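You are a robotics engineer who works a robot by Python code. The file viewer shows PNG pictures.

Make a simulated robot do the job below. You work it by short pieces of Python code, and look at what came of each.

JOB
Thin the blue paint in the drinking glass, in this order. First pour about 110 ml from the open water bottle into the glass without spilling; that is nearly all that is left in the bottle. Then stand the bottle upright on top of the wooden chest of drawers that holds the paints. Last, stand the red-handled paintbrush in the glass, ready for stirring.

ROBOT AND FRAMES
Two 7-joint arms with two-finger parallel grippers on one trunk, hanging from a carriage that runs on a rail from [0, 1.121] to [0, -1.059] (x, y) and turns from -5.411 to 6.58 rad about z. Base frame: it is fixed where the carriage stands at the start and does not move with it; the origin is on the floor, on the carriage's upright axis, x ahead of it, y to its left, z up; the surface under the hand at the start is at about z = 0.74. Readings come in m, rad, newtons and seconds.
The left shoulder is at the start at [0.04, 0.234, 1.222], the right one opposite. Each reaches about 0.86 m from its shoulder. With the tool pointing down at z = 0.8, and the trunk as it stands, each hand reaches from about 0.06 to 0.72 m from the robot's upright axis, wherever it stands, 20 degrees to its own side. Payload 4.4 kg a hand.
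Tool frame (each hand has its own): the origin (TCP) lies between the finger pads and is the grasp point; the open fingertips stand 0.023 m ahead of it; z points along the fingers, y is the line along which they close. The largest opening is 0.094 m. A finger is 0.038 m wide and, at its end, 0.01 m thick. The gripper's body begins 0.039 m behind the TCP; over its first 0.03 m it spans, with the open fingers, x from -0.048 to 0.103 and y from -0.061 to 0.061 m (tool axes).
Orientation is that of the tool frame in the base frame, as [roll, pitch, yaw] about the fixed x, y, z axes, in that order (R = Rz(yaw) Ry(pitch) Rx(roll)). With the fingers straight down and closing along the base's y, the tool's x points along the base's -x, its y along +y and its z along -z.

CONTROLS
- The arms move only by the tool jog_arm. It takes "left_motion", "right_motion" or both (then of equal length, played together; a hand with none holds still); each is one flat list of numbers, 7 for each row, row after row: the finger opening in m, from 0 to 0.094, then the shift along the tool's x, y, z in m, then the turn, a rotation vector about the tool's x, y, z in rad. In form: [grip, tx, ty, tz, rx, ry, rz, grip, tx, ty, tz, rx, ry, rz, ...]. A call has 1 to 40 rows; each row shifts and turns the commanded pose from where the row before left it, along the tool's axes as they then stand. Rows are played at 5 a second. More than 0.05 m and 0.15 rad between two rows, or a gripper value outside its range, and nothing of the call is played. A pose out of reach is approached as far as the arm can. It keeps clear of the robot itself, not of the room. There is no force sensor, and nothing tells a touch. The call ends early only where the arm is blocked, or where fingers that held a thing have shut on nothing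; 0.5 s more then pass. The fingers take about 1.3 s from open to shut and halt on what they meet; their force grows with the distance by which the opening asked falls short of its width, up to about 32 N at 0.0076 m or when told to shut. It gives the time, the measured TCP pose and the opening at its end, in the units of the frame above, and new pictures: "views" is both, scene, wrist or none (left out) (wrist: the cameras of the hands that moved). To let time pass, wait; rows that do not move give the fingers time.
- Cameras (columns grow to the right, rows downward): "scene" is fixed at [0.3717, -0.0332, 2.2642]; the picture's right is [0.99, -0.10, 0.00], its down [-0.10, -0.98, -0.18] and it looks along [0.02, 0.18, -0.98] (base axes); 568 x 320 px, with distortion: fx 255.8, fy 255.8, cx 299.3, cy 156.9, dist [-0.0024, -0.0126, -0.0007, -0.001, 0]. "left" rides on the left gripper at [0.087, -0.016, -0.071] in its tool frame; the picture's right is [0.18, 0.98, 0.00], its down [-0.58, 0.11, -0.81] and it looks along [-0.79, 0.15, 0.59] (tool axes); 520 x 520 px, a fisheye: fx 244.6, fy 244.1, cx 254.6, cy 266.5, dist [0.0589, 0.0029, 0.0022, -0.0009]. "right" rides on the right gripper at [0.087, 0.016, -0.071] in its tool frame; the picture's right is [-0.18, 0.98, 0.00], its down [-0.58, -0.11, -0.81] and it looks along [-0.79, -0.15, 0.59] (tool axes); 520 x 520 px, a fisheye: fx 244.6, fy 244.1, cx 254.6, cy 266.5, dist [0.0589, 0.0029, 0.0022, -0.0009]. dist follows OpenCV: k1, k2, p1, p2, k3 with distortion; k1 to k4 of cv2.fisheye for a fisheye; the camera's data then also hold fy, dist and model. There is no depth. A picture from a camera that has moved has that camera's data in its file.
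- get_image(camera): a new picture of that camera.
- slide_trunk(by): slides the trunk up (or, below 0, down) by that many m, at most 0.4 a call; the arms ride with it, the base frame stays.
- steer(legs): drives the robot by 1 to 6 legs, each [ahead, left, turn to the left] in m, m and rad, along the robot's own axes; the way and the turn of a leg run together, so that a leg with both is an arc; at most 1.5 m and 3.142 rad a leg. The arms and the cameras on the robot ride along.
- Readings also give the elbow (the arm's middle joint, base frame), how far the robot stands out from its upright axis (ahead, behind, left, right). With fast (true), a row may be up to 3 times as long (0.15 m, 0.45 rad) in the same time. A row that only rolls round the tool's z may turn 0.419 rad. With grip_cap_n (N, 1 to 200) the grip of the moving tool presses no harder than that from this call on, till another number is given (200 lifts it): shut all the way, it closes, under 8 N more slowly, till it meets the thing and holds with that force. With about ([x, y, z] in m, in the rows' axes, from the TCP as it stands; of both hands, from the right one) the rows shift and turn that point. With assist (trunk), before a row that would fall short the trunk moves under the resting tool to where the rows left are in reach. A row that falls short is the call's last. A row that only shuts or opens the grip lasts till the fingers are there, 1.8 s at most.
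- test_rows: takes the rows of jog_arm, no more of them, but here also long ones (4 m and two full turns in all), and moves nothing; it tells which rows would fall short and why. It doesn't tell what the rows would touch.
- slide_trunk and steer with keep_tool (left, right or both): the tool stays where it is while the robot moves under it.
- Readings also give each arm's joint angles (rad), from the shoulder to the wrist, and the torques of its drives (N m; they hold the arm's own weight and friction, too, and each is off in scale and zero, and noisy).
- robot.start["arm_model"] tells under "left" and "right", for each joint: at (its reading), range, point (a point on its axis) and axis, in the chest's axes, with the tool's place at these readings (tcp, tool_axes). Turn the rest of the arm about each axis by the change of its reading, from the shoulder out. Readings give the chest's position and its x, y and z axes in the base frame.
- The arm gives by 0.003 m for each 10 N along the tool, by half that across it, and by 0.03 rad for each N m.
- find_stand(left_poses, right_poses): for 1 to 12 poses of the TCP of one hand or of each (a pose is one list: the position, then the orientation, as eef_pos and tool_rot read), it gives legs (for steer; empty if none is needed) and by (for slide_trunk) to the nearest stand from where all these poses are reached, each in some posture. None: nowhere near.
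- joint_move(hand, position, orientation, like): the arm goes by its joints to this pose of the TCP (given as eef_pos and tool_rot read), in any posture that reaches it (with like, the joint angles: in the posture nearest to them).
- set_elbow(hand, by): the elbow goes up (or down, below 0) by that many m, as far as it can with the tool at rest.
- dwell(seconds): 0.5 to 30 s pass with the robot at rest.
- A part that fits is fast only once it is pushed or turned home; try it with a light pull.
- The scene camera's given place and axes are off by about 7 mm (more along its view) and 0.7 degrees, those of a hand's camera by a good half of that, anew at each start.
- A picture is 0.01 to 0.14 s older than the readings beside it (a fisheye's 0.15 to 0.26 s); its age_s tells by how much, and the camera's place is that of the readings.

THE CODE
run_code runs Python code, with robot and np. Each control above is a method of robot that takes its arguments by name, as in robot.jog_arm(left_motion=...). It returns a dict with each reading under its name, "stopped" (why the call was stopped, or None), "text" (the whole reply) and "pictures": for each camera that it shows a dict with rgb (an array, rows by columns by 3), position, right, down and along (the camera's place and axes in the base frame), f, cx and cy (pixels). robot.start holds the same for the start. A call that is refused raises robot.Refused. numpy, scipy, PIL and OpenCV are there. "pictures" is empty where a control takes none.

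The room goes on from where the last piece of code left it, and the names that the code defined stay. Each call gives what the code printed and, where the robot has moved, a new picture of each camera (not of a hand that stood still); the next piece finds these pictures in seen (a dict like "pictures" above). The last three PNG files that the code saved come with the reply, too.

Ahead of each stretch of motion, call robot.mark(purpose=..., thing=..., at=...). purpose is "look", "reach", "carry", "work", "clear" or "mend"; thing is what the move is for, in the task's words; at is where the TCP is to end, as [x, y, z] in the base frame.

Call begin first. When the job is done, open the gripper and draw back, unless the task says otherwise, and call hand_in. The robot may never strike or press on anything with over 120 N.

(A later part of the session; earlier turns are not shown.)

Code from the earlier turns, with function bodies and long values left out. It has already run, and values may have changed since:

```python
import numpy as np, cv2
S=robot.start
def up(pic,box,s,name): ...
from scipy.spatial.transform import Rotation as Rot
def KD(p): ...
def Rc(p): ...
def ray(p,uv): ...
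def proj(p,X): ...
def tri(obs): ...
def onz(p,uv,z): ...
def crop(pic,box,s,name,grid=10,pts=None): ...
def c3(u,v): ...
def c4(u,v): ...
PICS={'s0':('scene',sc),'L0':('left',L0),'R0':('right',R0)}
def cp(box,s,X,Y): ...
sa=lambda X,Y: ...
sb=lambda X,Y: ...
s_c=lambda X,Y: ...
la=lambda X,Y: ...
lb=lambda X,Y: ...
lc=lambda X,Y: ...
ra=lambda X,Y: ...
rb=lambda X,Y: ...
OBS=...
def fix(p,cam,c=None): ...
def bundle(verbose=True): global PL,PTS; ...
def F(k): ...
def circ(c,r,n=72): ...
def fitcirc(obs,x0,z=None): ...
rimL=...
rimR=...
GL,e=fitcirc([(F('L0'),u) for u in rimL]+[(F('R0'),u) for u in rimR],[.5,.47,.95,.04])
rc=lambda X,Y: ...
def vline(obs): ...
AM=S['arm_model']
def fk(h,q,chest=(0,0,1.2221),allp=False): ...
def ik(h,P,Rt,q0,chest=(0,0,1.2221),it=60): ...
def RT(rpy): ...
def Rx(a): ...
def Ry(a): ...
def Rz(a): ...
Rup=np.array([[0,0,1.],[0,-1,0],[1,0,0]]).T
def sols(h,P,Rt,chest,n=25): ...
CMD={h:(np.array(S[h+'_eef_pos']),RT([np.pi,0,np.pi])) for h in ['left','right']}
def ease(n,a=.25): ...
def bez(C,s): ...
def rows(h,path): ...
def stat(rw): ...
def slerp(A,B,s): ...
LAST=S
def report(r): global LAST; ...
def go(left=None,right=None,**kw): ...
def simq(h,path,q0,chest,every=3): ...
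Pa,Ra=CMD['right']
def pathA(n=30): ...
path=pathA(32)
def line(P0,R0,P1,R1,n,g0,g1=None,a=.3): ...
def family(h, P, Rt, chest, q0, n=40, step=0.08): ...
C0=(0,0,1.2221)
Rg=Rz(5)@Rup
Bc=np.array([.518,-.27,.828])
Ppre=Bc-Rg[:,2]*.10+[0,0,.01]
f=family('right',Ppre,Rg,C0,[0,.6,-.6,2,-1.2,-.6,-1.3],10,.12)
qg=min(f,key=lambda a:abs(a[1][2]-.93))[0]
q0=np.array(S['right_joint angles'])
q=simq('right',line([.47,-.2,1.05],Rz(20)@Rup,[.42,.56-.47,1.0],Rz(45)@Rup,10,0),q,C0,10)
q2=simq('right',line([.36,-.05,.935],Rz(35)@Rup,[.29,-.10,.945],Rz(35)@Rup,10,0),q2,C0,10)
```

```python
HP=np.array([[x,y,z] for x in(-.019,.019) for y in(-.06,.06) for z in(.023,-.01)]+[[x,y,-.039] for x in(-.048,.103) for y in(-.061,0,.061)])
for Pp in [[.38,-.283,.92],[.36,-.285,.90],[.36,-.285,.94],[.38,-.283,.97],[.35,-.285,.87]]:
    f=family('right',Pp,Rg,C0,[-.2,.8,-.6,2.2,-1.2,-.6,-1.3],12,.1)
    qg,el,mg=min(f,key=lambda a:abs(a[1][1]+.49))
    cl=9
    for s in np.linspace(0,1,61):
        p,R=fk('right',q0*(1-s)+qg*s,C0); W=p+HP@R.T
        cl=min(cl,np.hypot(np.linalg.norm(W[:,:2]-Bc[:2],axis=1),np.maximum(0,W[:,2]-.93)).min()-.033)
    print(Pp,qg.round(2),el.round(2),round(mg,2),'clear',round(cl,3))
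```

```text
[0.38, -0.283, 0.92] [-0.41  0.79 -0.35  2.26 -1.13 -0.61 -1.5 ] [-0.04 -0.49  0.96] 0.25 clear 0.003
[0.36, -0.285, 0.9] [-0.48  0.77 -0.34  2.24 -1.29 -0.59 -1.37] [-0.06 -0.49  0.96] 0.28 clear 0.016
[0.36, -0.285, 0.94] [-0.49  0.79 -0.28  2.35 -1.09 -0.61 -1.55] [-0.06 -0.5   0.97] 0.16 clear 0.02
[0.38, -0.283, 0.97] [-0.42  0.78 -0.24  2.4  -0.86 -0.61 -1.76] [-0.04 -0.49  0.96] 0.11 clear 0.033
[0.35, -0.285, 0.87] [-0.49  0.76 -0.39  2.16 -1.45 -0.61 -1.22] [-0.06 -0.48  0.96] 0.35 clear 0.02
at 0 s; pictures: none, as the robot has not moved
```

```python
Pp=np.array([.395,-.282,.995])
f=family('right',Pp,Rg,C0,[-.2,.8,-.6,2.2,-1.2,-.6,-1.3],12,.1)
qg,el,mg=min(f,key=lambda a:abs(a[1][1]+.485)); print(qg,el,mg)
def rpy(R): return [float(v) for v in Rot.from_matrix(R).as_euler('xyz')]
Rp=Rz(5)@Ry(4)@Rup
qg,e=ik('right',Pp,Rp,qg); print(qg,e,rpy(Rp))
cl=9
for s in np.linspace(0,1,61):
    p,R=fk('right',q0*(1-s)+qg*s,C0); W=p+HP@R.T
    cl=min(cl,np.hypot(np.linalg.norm(W[:,:2]-Bc[:2],axis=1),np.maximum(0,W[:,2]-.93)).min()-.033)
print('clear',cl)
assert cl>.03
robot.mark(purpose='reach',thing='open water bottle',at=[.515,-.27,.828])
r=robot.joint_move(hand='right',position=Pp.tolist(),orientation=rpy(Rp),like=qg.tolist())
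CMD['right']=(Pp,Rp); report(r)
```

```text
[-0.3562  0.7668 -0.213   2.4338 -0.6766 -0.6356 -1.9176] [-0.0269 -0.4895  0.9543] 0.07946926778073049
[-0.3267  0.8294 -0.2447  2.4596 -0.573  -0.7197 -1.9544] 6.6824317135515395e-06 [3.141592653589793, -1.5009831567151235, 0.0872664625997166]
clear 0.05021211424230554
stopped None clock 5.3 robot [0.0013, 0.0004, 0.006] chest [-0.0001, -0.0002, 1.2203]
left [0.3155, 0.4101, 1.1987] dP [-0.0001  0.      0.    ] dR [-0.0006  0.     -0.0006] w 0.0942 
   q [0.897, 1.461, -0.372, 2.269, 1.874, -2.012, 0.834] elbow [0.0988, 0.6062, 1.2117] tq [7.36, 9.12, 7.29, -2.03, 0.02, -0.01, 0.01]
right [0.3951, -0.282, 0.9945] dP [ 0.0001  0.     -0.0005] dR [-0.0041 -0.0035 -0.0057] w 0.0941 
   q [-0.323, 0.843, -0.257, 2.461, -0.595, -0.73, -1.932] elbow [-0.011, -0.5066, 0.975] tq [4.39, 9.28, 4.64, 7.47, -1.02, 0.27, 0.33]
at 5 s; pictures: scene, right
```

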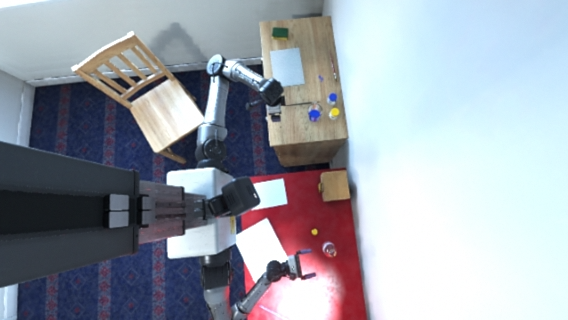

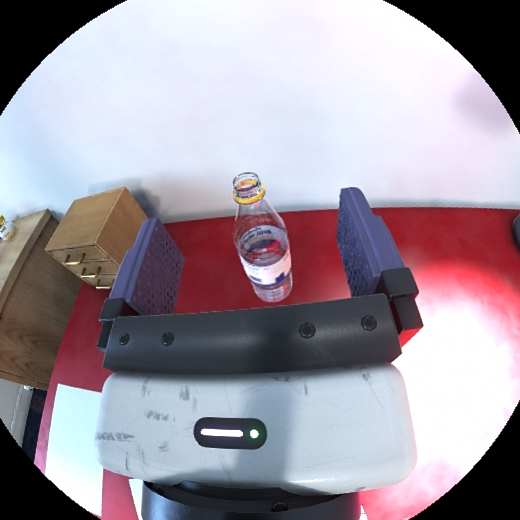

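```python
R1=seen['right']; s1=seen['scene']; PICS['R1']=('right',R1)
crop(R1,(215,165,315,310),9,'a.png')
crop(R1,(0,175,150,400),6,'b.png')
crop(s1,(280,160,370,290),9,'c.png')
```

```text
at 5 s; pictures: a.png, b.png, c.png
```

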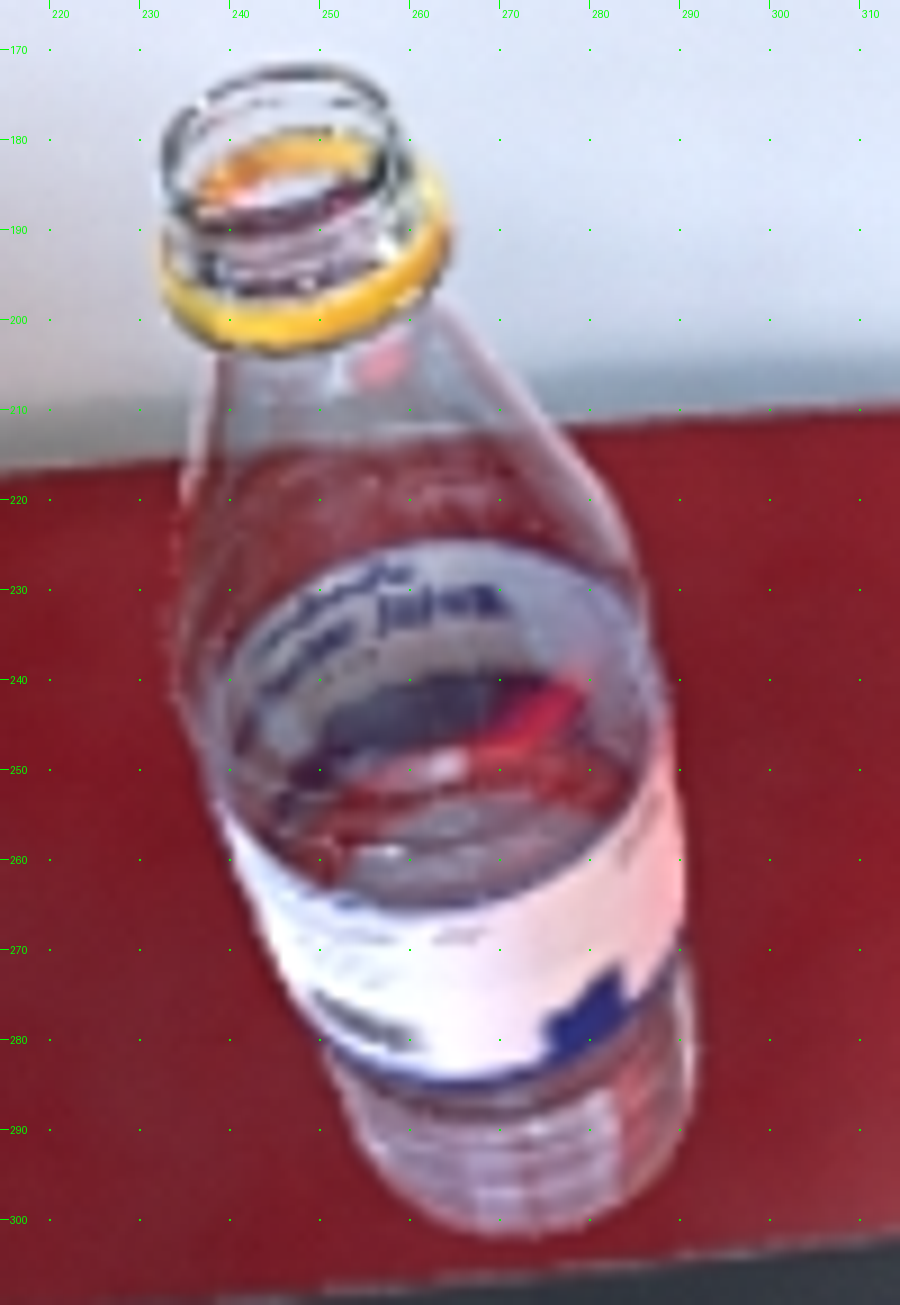

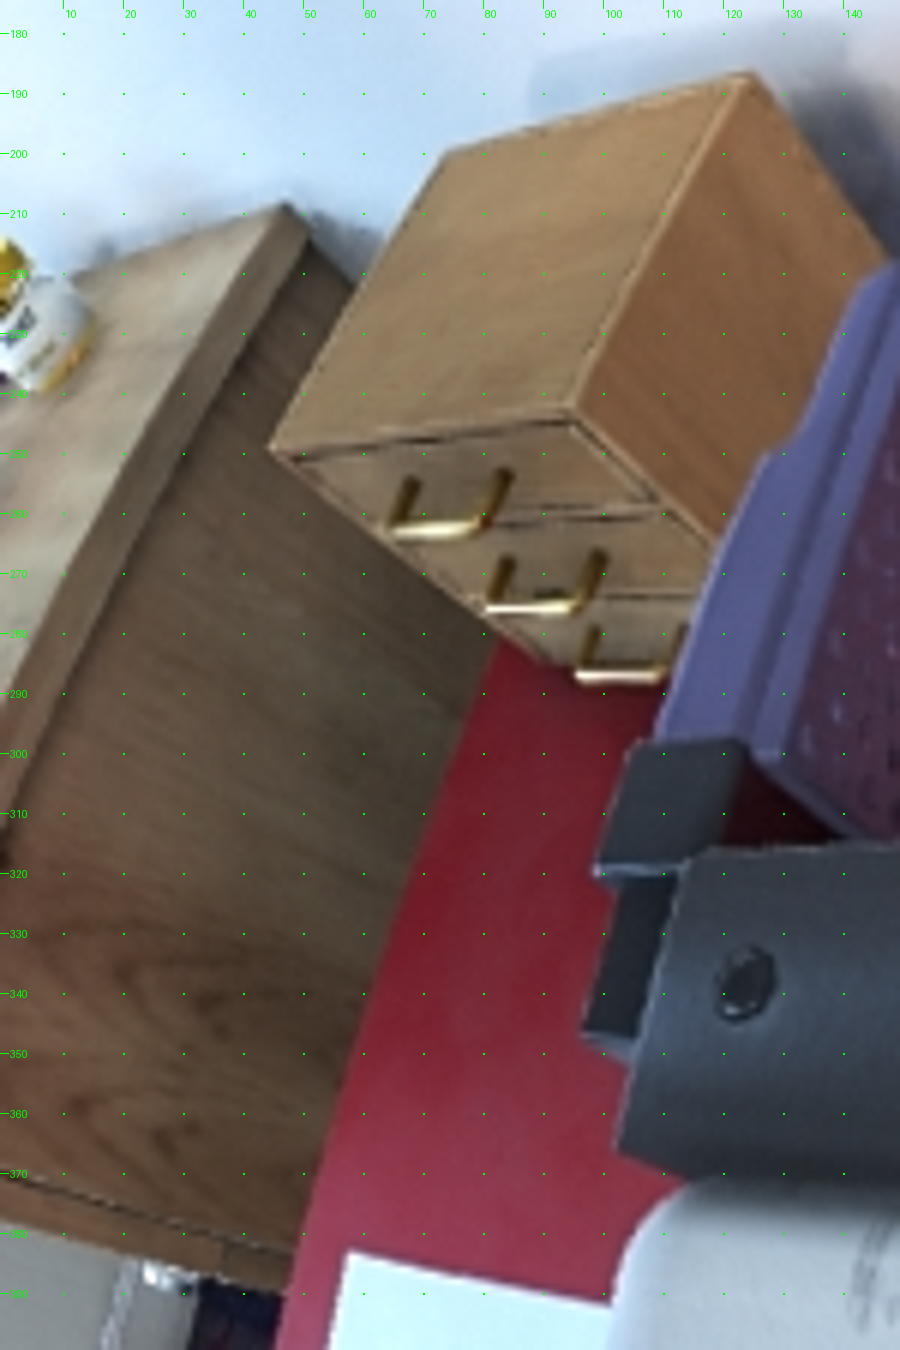

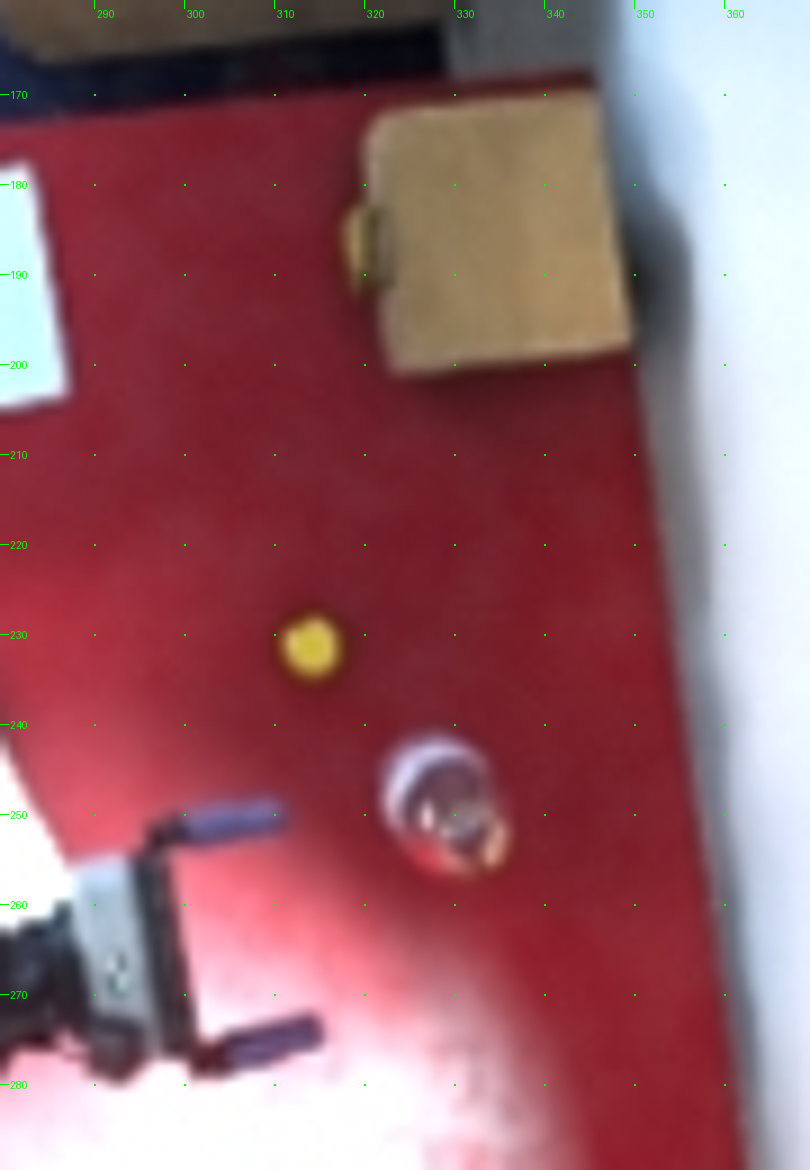

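```python
r1a=lambda X,Y:cp((215,165),9,X,Y); r1b=lambda X,Y:cp((0,175),6,X,Y); s1c=lambda X,Y:cp((280,160),9,X,Y)
OBS['m1'][0]['R1']=r1b(750,69); OBS['m2'][0]['R1']=r1b(572,407); OBS['m3'][0]['R1']=r1b(267,449)
OBS['m4'][0]['R1']=r1b(538,665); OBS['cBR'][0]['R1']=r1b(286,202); OBS['pp1'][0]['R1']=r1b(346,1251)
OBS['m6']=({'R1':r1b(447,151),'R0':ra(910,512),'s0':s1c(597,88)},'mini')
OBS['cap'][0]['s0']=s1c(312,647); OBS['m5'][0].pop('s0')
bundle()
GL,e=fitcirc([(F('L0'),u) for u in rimL]+[(F('R0'),u) for u in rimR],[.5,.47,.95,.04]); print('rim',GL,e)
mouth1=[r1a(*u) for u in [(166,165),(185,117),(240,82),(310,69),(365,85),(393,130),(378,178),(320,212),(250,226),(190,212)]]
lab1=[r1a(*u) for u in [(450,538),(540,550),(610,595),(652,700),(625,800),(540,880),(420,912),(320,888),(245,825),(215,730),(250,635),(340,565)]]
lab0=[rc(*u) for u in [(355,335),(420,328),(490,365),(540,440),(552,510),(450,598),(380,578),(320,520),(298,460)]]
LB,e=fitcirc([(F('R1'),u) for u in lab1]+[(F('R0'),u) for u in lab0],[.52,-.27,.84,.03]); print('label top',LB,e)
print('mouth',fitcirc([(F('R1'),u) for u in mouth1]+[(F('R0'),rc(*u)) for u in [(133,660),(150,710),(200,733),(245,705)]],[.52,-.27,.94,.013]))
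for z in [.93,.935,.94,.945]: print(z,fitcirc([(F('R1'),u) for u in mouth1],[.52,-.27,.94,.013],z=z))
def axr(p,uv,c):
    # silhouette point -> radius and height of closest approach to the vertical axis at c
    o,d=ray(p,uv); t=((c[:2]-o[:2])@d[:2])/(d[:2]@d[:2]); X=o+d*t; return round(np.linalg.norm(X[:2]-c[:2]),4),round(X[2],4)
print([axr(F('R1'),r1a(*u),LB) for u in [(212,360),(182,490),(172,680),(215,820),(275,970),(330,1070),(355,1140)]])
print([axr(F('R1'),r1a(*u),LB) for u in [(440,295),(550,420),(630,540),(672,720),(686,900),(698,1050)]])
def oncyl(p,uv,c,r,far=False):
    o,d=ray(p,uv); a=d[:2]@d[:2]; b=(o[:2]-c[:2])@d[:2]; cc=(o[:2]-c[:2])@(o[:2]-c[:2])-r*r
    t=(-b+(1 if far else -1)*np.sqrt(b*b-a*cc))/a; return o+d*t
print('label bottom',oncyl(F('R1'),r1a(490,1090),LB,LB[3]),'water',oncyl(F('R1'),r1a(500,1120),LB,LB[3]),oncyl(F('R1'),r1a(480,795),LB,LB[3],True),'base',oncyl(F('R1'),r1a(520,1237),LB,LB[3]))
```

```text
s0 rms 0.24 {}
L0 rms 0.18 {}
R0 rms 0.22 {}
R1 rms 0.28 {}
{'scene': array([ 0.0015, -0.0026,  0.0144,  0.0119,  0.0041, -0.0001]), 'left': array([ 0.0002,  0.0033, -0.0009, -0.0038,  0.0009, -0.0063]), 'right': array([ 0.0038, -0.0022, -0.0019,  0.0029, -0.0009,  0.006 ])}
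{'chest': 0.8457, 'cloth': 0.852, 'lid': 0.9071, 'mini': 0.8772, 'table': 0.7379} [0.0035 0.0049 0.0034 0.003  0.0037]
ylid [0.6299 0.4723 0.9073]
blid [0.6292 0.5609 0.9069]
cBR [0.6966 0.3321 0.8457]
cFR [0.2484 0.3313 0.8456]
cBL [0.6981 1.1339 0.8457]
cl1 [0.4844 0.6852 0.8521]
cl2 [0.4764 0.9268 0.852 ]
cl3 [0.2968 0.9191 0.852 ]
pp1 [0.3004 0.1527 0.7376]
pp2 [0.3122 0.0041 0.7379]
cap [ 0.4511 -0.169   0.7488]
m1 [ 0.6505 -0.0036  0.8776]
m2 [ 0.5216 -0.0028  0.8773]
m3 [0.5211 0.1465 0.877 ]
m4 [0.5206 0.147  0.7382]
m5 [ 0.5209 -0.0029  0.738 ]
bferr [0.5424 0.5595 0.8571]
bferr2 [0.5104 0.5611 0.8577]
knot [0.3193 0.4353 0.8457]
m6 [0.6507 0.1456 0.877 ]
rim [0.5164 0.4787 0.9381 0.0394] 0.0009541238609915917
label top [ 0.5167 -0.26    0.8478  0.0318] 0.0014979019795771792
mouth (array([ 0.5156, -0.2597,  0.9481,  0.0128]), np.float64(0.0006967532874001398))
0.93 (array([ 0.5394, -0.2536,  0.93  ,  0.0145]), np.float64(0.0008336176982031741))
0.935 (array([ 0.5328, -0.2553,  0.935 ,  0.0141]), np.float64(0.0008072606640472206))
0.94 (array([ 0.5262, -0.257 ,  0.94  ,  0.0136]), np.float64(0.0007809025453135547))
0.945 (array([ 0.5196, -0.2587,  0.945 ,  0.0131]), np.float64(0.0007545477841755036))
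[(np.float64(0.0142), np.float64(0.9214)), (np.float64(0.0225), np.float64(0.9041)), (np.float64(0.0322), np.float64(0.8743)), (np.float64(0.0341), np.float64(0.8439)), (np.float64(0.0346), np.float64(0.803)), (np.float64(0.0327), np.float64(0.7677)), (np.float64(0.0334), np.float64(0.7417))]
[(np.float64(0.0127), np.float64(0.9218)), (np.float64(0.0225), np.float64(0.8998)), (np.float64(0.0301), np.float64(0.8774)), (np.float64(0.0327), np.float64(0.8391)), (np.float64(0.0317), np.float64(0.7913)), (np.float64(0.0309), np.float64(0.7411))]
label bottom [ 0.4849 -0.2617  0.794 ] water [ 0.4849 -0.2619  0.7838] [ 0.5483 -0.256   0.7823] base [ 0.4848 -0.2595  0.7385]
at 5 s; pictures: none, as the robot has not moved
```

```python
Bc=np.array([.516,-.260,.828]); Pg=Bc-Rg[:,2]*.003
P,R=CMD['right']; zg=Rg[:,2]
path=[(.094,bez([P,Pg-zg*.11+[0,0,.03],Pg-zg*.09,Pg],s),slerp(R,Rg,min(1,s*1.5))) for s in ease(16,.3)]
print(stat(rows('right',path)),robot.test_rows(right_motion=rows('right',path))['text'])
robot.mark(purpose='reach',thing='open water bottle',at=Pg.tolist())
r=go(right=path)
```

```text
(16, np.float64(0.0237), np.float64(0.008)) every row is in reach
stopped None clock 9.0 robot [0.0013, 0.0004, 0.006] chest [0.0, -0.0001, 1.2207]
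left [0.3156, 0.4101, 1.1987] dP [0. 0. 0.] dR [-0.0006  0.     -0.0006] w 0.0942 
   q [0.895, 1.463, -0.374, 2.271, 1.874, -2.011, 0.834] elbow [0.0988, 0.6062, 1.2117] tq [7.08, 10.02, 7.24, -2.05, 0.03, 0.03, 0.0]
right [0.5134, -0.2602, 0.8276] dP [ 0.0004  0.0001 -0.0004] dR [0.001  0.0037 0.0033] w 0.0941 
   q [-0.112, 0.258, -0.145, 1.726, -1.243, -0.089, -1.66] elbow [0.0299, -0.3275, 0.8566] tq [8.33, 4.48, 1.6, 9.28, -0.4, -0.15, 0.28]
at 9 s; pictures: scene, right
```

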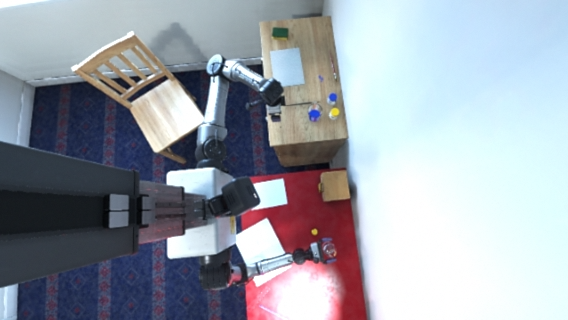

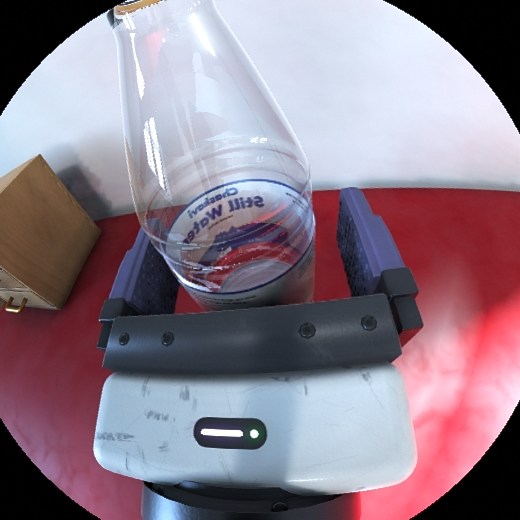

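```python
R2=seen['right']; PICS['R2']=('right',R2)
pts=np.concatenate([proj(F('R2'),circ([.516,-.26,z],rr)) for z,rr in [(.8478,.032),(.794,.032),(.93,.015)]])
crop(R2,(90,0,350,320),4,'a.png',grid=20,pts=pts)
crop(R2,(0,140,120,330),6,'b.png')
```

```text
at 9 s; pictures: a.png, b.png
```

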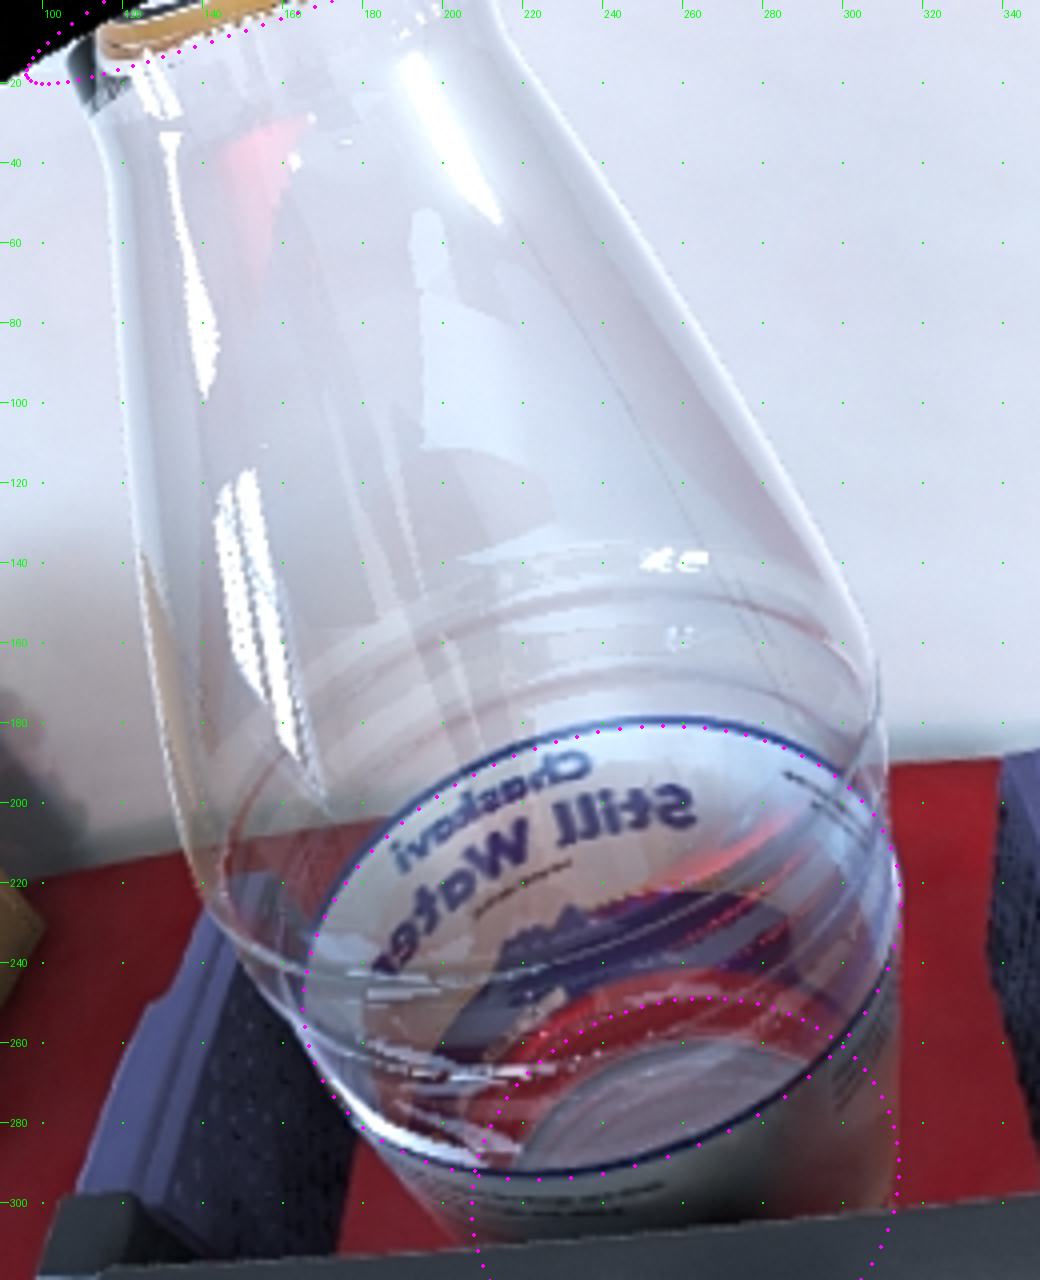

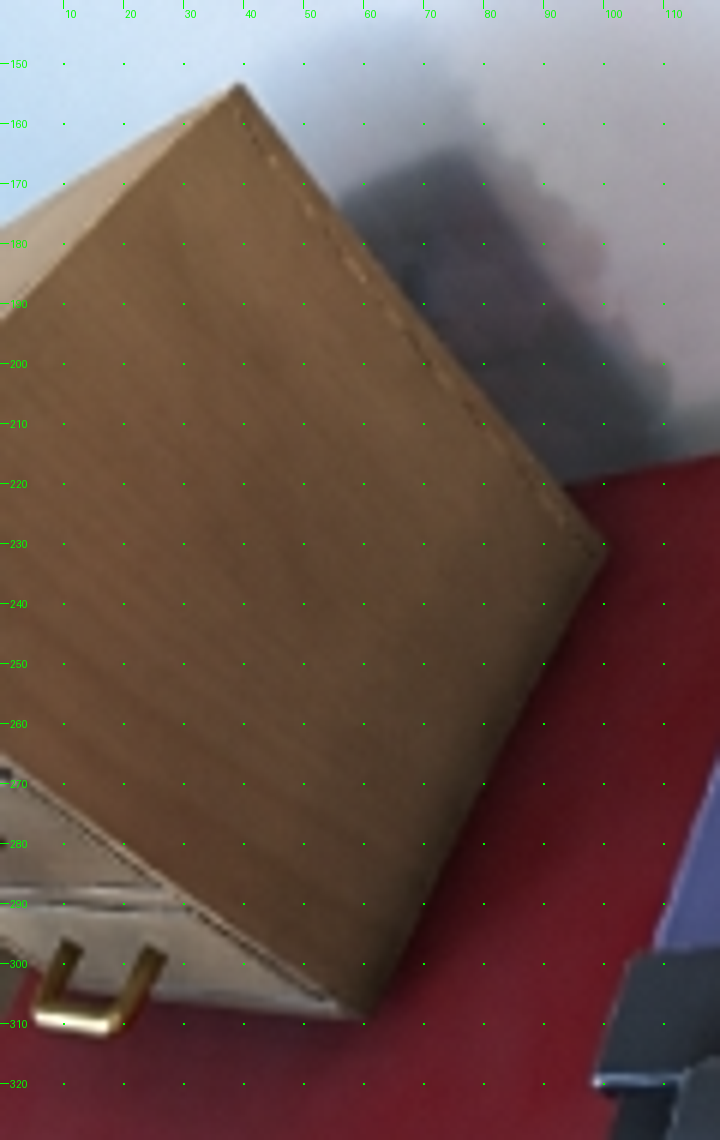

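```python
P,R=CMD['right']
r=go(right=[(0.0,P,R)],grip_cap_n=18)
Rb=Rz(-90)@RT([np.pi,0,np.pi]); print(Rb)
for Y in [.42,.47,.52]:
    print('Y',Y); Ch=(0,Y,1.221)
    ql=simq('left',line([.3156,.41+Y,1.2],CMD['left'][1],[.58,.76,1.03],Rx(-20)@Rb,10,0),r['left_joint angles'],Ch,20)
    ql=simq('left',line([.58,.76,1.03],Rx(-20)@Rb,[.635,.82,.87],Rb,10,0),ql,Ch,20)
    ql=simq('left',line([.635,.82,.87],Rb,[.54,.51,1.09],Rz(-70)@Rx(60)@Rb,14,0),ql,Ch,20)
    ql=simq('left',line([.54,.51,1.09],Rz(-70)@Rx(60)@Rb,[.54,.50,.99],Rz(-70)@Rx(60)@Rb,14,0),ql,Ch,20)
```

```text
stopped None clock 11.0 robot [0.0013, 0.0004, 0.006] chest [0.0, -0.0002, 1.2207]
left [0.3156, 0.41, 1.1987] dP [ 0.     -0.0001  0.    ] dR [-0.0006  0.     -0.0006] w 0.0942 
   q [0.895, 1.463, -0.372, 2.271, 1.874, -2.011, 0.834] elbow [0.1002, 0.6031, 1.2133] tq [7.22, 9.65, 7.28, -2.01, 0.03, 0.02, 0.0]
right [0.5133, -0.2599, 0.828] dP [0.0003 0.0004 0.    ] dR [ 0.0003 -0.0018  0.0023] w 0.0615 
   q [-0.115, 0.225, -0.112, 1.723, -1.274, -0.051, -1.658] elbow [0.0295, -0.3141, 0.8538] tq [8.19, 3.02, 1.96, 8.97, -0.49, 0.0, 0.31]
[[-0.  1.  0.]
 [ 1.  0.  0.]
 [ 0.  0. -1.]]
Y 0.42
0 [0.324 0.828 1.194] [ 0.93  1.44 -0.41  2.26  1.86 -2.01  0.79] [0.11 1.02 1.21] 0.0001
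9 [0.58 0.76 1.03] [ 0.96  0.79 -0.67  1.46  1.41 -1.78 -1.09] [0.28 0.91 1.08] 0.0
0 [0.582 0.762 1.025] [ 0.96  0.79 -0.68  1.45  1.4  -1.77 -1.1 ] [0.28 0.91 1.08] 0.0001
9 [0.635 0.82  0.87 ] [ 0.97  0.64 -0.9   0.99  1.03 -1.54 -1.37] [0.31 0.86 1.06] 0.0
0 [0.633 0.815 0.874] [ 0.97  0.65 -0.9   1.04  1.02 -1.54 -1.36] [0.31 0.86 1.06] 0.0
13 [0.54 0.51 1.09] [ 1.32  0.44 -1.44  2.05  0.32 -1.95 -1.5 ] [0.38 0.79 1.14] 0.0001
0 [0.54  0.51  1.088] [ 1.31  0.44 -1.44  2.05  0.32 -1.94 -1.5 ] [0.38 0.79 1.14] 0.0
13 [0.54 0.5  0.99] [ 1.18  0.41 -1.57  1.95  0.16 -1.84 -1.4 ] [0.37 0.78 1.09] 0.0
Y 0.47
0 [0.324 0.876 1.194] [ 0.95  1.44 -0.43  2.26  1.86 -2.01  0.79] [0.11 1.07 1.21] 0.0
9 [0.58 0.76 1.03] [ 0.98  0.73 -0.71  1.51  1.39 -1.76 -0.98] [0.3  0.94 1.08] 0.0
0 [0.582 0.762 1.025] [ 0.98  0.73 -0.71  1.51  1.38 -1.76 -0.99] [0.3  0.94 1.08] 0.0001
9 [0.635 0.82  0.87 ] [ 0.97  0.6  -0.94  1.07  1.02 -1.55 -1.26] [0.32 0.9  1.05] 0.0
0 [0.633 0.815 0.874] [ 0.97  0.61 -0.94  1.1   1.01 -1.56 -1.24] [0.32 0.9  1.05] 0.0
13 [0.54 0.51 1.09] [ 1.37  0.31 -1.5   1.96  0.37 -1.97 -1.42] [0.4  0.79 1.15] 0.0001
0 [0.54  0.51  1.088] [ 1.37  0.31 -1.51  1.96  0.36 -1.97 -1.42] [0.4  0.79 1.15] 0.0
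13 [0.54 0.5  0.99] [ 1.24  0.28 -1.63  1.86  0.22 -1.87 -1.33] [0.39 0.78 1.1 ] 0.0
Y 0.52
0 [0.324 0.924 1.194] [ 0.96  1.43 -0.44  2.26  1.86 -2.01  0.8 ] [0.11 1.12 1.21] 0.0
9 [0.58 0.76 1.03] [ 1.    0.66 -0.75  1.55  1.37 -1.75 -0.88] [0.31 0.97 1.07] 0.0
0 [0.582 0.762 1.025] [ 1.    0.66 -0.76  1.54  1.36 -1.74 -0.89] [0.31 0.97 1.07] 0.0001
9 [0.635 0.82  0.87 ] [ 0.98  0.55 -0.98  1.12  1.02 -1.56 -1.15] [0.33 0.93 1.05] 0.0001
0 [0.633 0.815 0.874] [ 0.98  0.55 -0.99  1.15  1.01 -1.57 -1.14] [0.33 0.93 1.05] 0.0
13 [0.54 0.51 1.09] [ 1.42  0.18 -1.56  1.85  0.42 -1.97 -1.36] [0.41 0.79 1.17] 0.0001
0 [0.54  0.51  1.088] [ 1.42  0.18 -1.56  1.85  0.42 -1.97 -1.36] [0.41 0.79 1.17] 0.0
13 [0.54 0.5  0.99] [ 1.29  0.14 -1.69  1.74  0.29 -1.87 -1.27] [0.4  0.78 1.11] 0.0
at 11 s; pictures: scene, right
```

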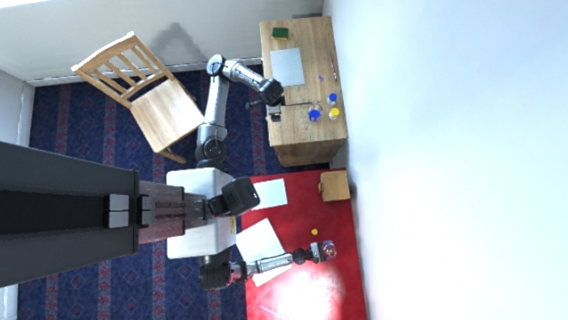

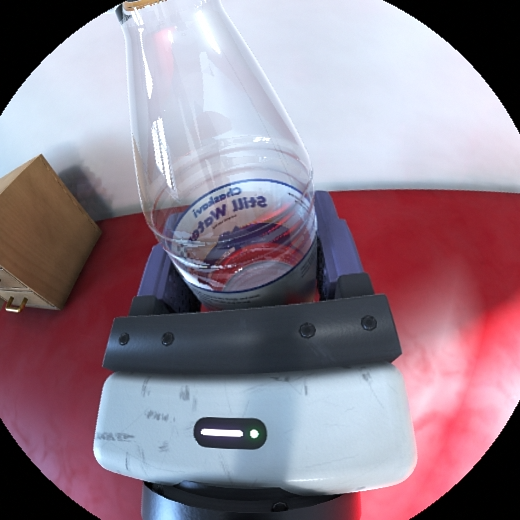

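```python
R3=seen['right']
P,R=CMD['right']; Pc=np.array([.42,.08,1.045]); Rcar=Rz(45)@Rup
path=[(0.0,bez([P,P+[0,0,.13],[.45,-.12,1.045],Pc],s),slerp(R,Rcar,s*s*(3-2*s))) for s in ease(22,.3)]
print(stat(rows('right',path)),robot.test_rows(right_motion=rows('right',path))['text'])
ext=path+line(Pc,Rcar,[.425,.15,1.03],Rz(45)@Rx(115)@Rup,16,0)
print(robot.test_rows(right_motion=rows('right',ext))['text'])
q=simq('right',ext,LAST['right_joint angles'],C0,2)
```

```text
(22, np.float64(0.0307), np.float64(0.061)) every row is in reach
every row is in reach
0 [ 0.513 -0.26   0.831] [-0.11  0.26 -0.15  1.73 -1.24 -0.1  -1.65] [ 0.03 -0.33  0.86] 0.0
2 [ 0.512 -0.259  0.851] [-0.09  0.39 -0.27  1.8  -1.11 -0.24 -1.69] [ 0.04 -0.37  0.87] 0.0
4 [ 0.509 -0.251  0.885] [-0.05  0.52 -0.38  1.9  -0.93 -0.36 -1.76] [ 0.05 -0.41  0.89] 0.0
6 [ 0.501 -0.232  0.922] [ 0.01  0.64 -0.48  2.02 -0.77 -0.44 -1.83] [ 0.07 -0.45  0.91] 0.0
8 [ 0.491 -0.203  0.956] [ 0.09  0.72 -0.58  2.12 -0.64 -0.49 -1.89] [ 0.09 -0.47  0.93] 0.0
10 [ 0.478 -0.165  0.985] [ 0.19  0.77 -0.7   2.2  -0.52 -0.52 -1.95] [ 0.12 -0.48  0.95] 0.0
12 [ 0.464 -0.119  1.009] [ 0.32  0.76 -0.82  2.26 -0.41 -0.55 -2.03] [ 0.15 -0.48  0.96] 0.0
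14 [ 0.449 -0.066  1.027] [ 0.43  0.69 -0.95  2.29 -0.32 -0.6  -2.11] [ 0.18 -0.45  0.95] 0.0
16 [ 0.436 -0.008  1.039] [ 0.52  0.57 -1.05  2.28 -0.28 -0.67 -2.18] [ 0.22 -0.41  0.94] 0.0
18 [0.426 0.045 1.044] [ 0.56  0.44 -1.11  2.24 -0.29 -0.74 -2.22] [ 0.24 -0.37  0.93] 0.0
20 [0.421 0.076 1.045] [ 0.57  0.35 -1.14  2.2  -0.31 -0.77 -2.24] [ 0.25 -0.34  0.92] 0.0
22 [0.42  0.081 1.045] [ 0.56  0.33 -1.14  2.2  -0.31 -0.78 -2.23] [ 0.24 -0.33  0.92] 0.0
24 [0.421 0.088 1.043] [ 0.5   0.29 -1.09  2.18 -0.28 -0.76 -2.13] [ 0.23 -0.31  0.91] 0.0
26 [0.421 0.098 1.041] [ 0.42  0.21 -1.01  2.15 -0.22 -0.73 -1.98] [ 0.21 -0.29  0.89] 0.0
28 [0.422 0.109 1.039] [ 0.33  0.13 -0.93  2.13 -0.16 -0.7  -1.84] [ 0.18 -0.26  0.87] 0.0
30 [0.423 0.121 1.036] [ 0.25  0.04 -0.86  2.1  -0.09 -0.68 -1.7 ] [ 0.15 -0.22  0.86] 0.0
32 [0.424 0.132 1.034] [ 0.17 -0.06 -0.79  2.07 -0.01 -0.66 -1.57] [ 0.13 -0.19  0.86] 0.0
34 [0.424 0.142 1.032] [ 0.1  -0.15 -0.74  2.04  0.06 -0.65 -1.44] [ 0.1  -0.16  0.86] 0.0
36 [0.425 0.149 1.03 ] [ 0.06 -0.22 -0.7   2.02  0.11 -0.65 -1.37] [ 0.09 -0.13  0.86] 0.0001
37 [0.425 0.15  1.03 ] [ 0.06 -0.22 -0.7   2.02  0.11 -0.65 -1.36] [ 0.08 -0.13  0.86] 0.0
at 11 s; pictures: scene
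```

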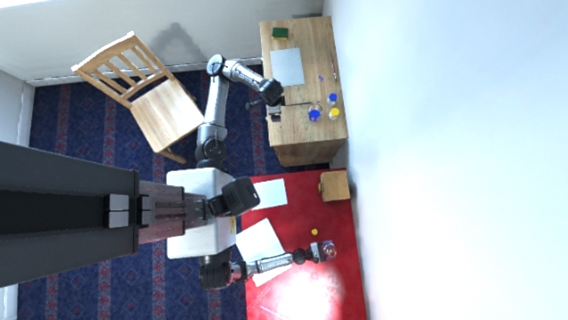

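```python
robot.mark(purpose='carry',thing='open water bottle',at=[.42,.50,1.045])
r=go(right=path)
L1=robot.get_image(camera='left')['pictures']['left']
crop(L1,(0,60,260,400),4,'a.png',grid=20)
```

```text
stopped None clock 15.8 robot [0.0013, 0.0004, 0.006] chest [0.001, 0.0004, 1.2222]
left [0.3155, 0.4099, 1.1986] dP [-0.0001 -0.0002 -0.0001] dR [-0.0006  0.     -0.0006] w 0.0942 
   q [0.895, 1.463, -0.374, 2.271, 1.874, -2.011, 0.834] elbow [0.0966, 0.6076, 1.2114] tq [6.98, 10.05, 7.31, -2.08, 0.01, 0.05, 0.01]
right [0.4196, 0.0794, 1.0445] dP [-0.0004 -0.0006 -0.0005] dR [-0.0005  0.0006 -0.0038] w 0.0613 
   q [0.574, 0.342, -1.155, 2.196, -0.325, -0.782, -2.231] elbow [0.2479, -0.3348, 0.9241] tq [14.39, -2.0, 5.54, 7.41, -1.08, 0.68, 0.34]
at 16 s; pictures: scene, right, a.png
```

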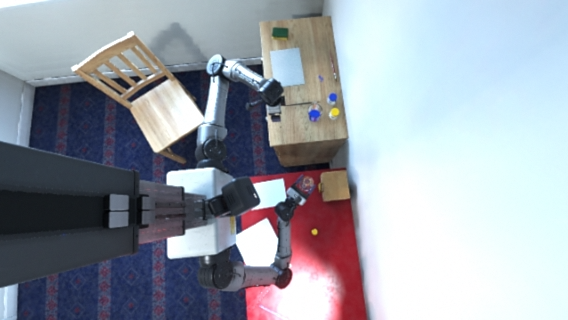

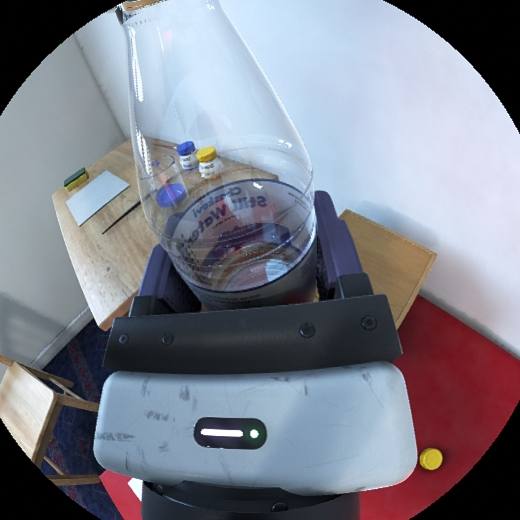

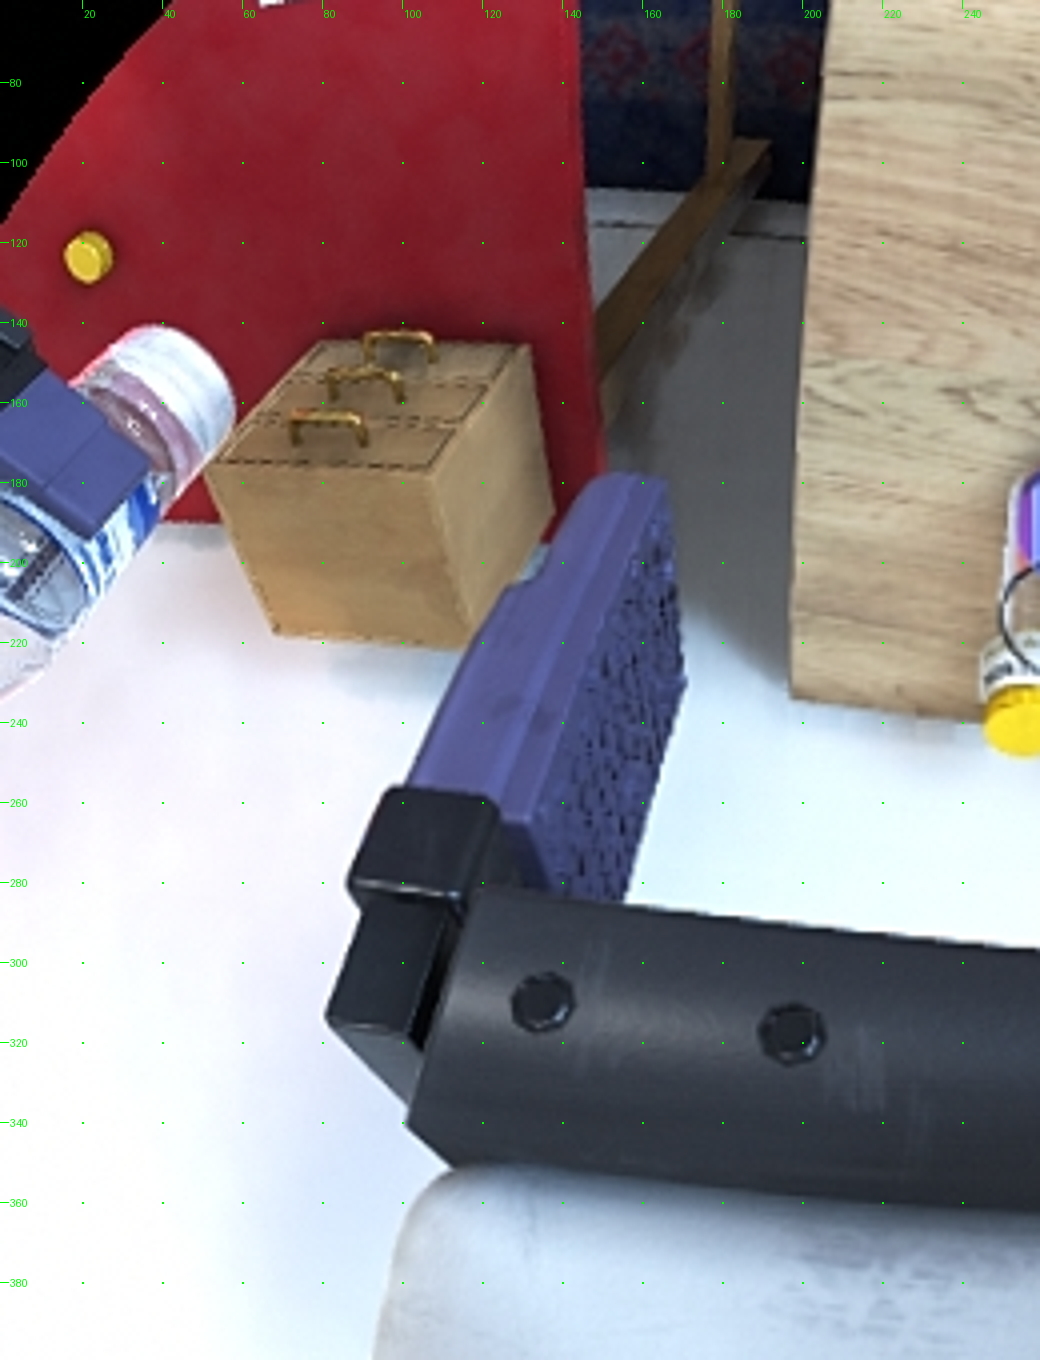

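```python
R4=seen['right']
r=robot.steer(legs=[[0,0.42,0]])
for h in CMD: CMD[h]=(np.array(r[h+'_eef_pos']),RT(r[h+'_tool_rot']))
report(r); print(r['left_tool_rot'],CMD['right'][1])
L2=robot.get_image(camera='left')['pictures']['left']; R5=robot.get_image(camera='right')['pictures']['right']
```

```text
stopped None clock 18.5 robot [-0.0024, 0.4201, -0.001] chest [-0.0004, 0.4186, 1.2227]
left [0.3149, 0.8285, 1.1966] dP [0. 0. 0.] dR [0. 0. 0.] w 0.0942 
   q [0.894, 1.463, -0.374, 2.271, 1.874, -2.011, 0.834] elbow [0.0981, 1.028, 1.2148] tq [7.81, 9.29, 7.29, -1.87, -0.08, -0.11, 0.04]
right [0.4196, 0.4979, 1.0452] dP [0. 0. 0.] dR [0. 0. 0.] w 0.0613 
   q [0.574, 0.342, -1.155, 2.199, -0.325, -0.784, -2.231] elbow [0.2476, 0.0863, 0.9256] tq [15.21, -1.82, 5.35, 7.65, -1.0, 0.67, 0.31]
[-3.14, 0.0, -3.141] [[-0.      0.7058  0.7084]
 [ 0.0002 -0.7084  0.7058]
 [ 1.      0.0001 -0.0001]]
at 18 s; pictures: scene, right, left
```

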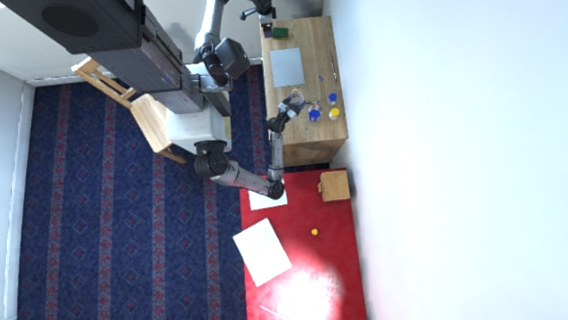

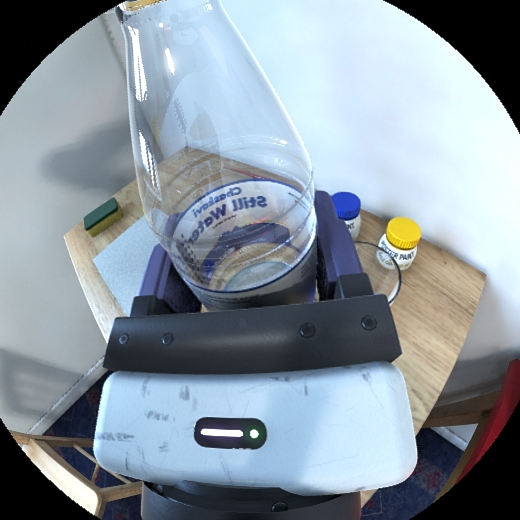

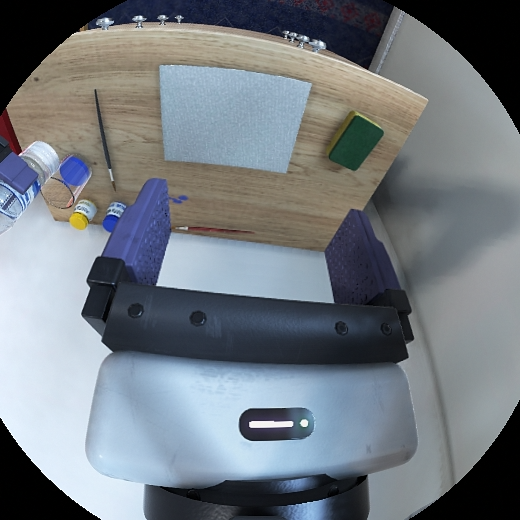

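```python
PICS['L2']=('left',L2); PICS['R5']=('right',R5)
crop(L2,(0,55,200,240),7,'a.png')
crop(L2,(150,55,440,265),5,'b.png')
crop(R5,(310,180,500,320),7,'c.png')
```

```text
at 18 s; pictures: a.png, b.png, c.png
```

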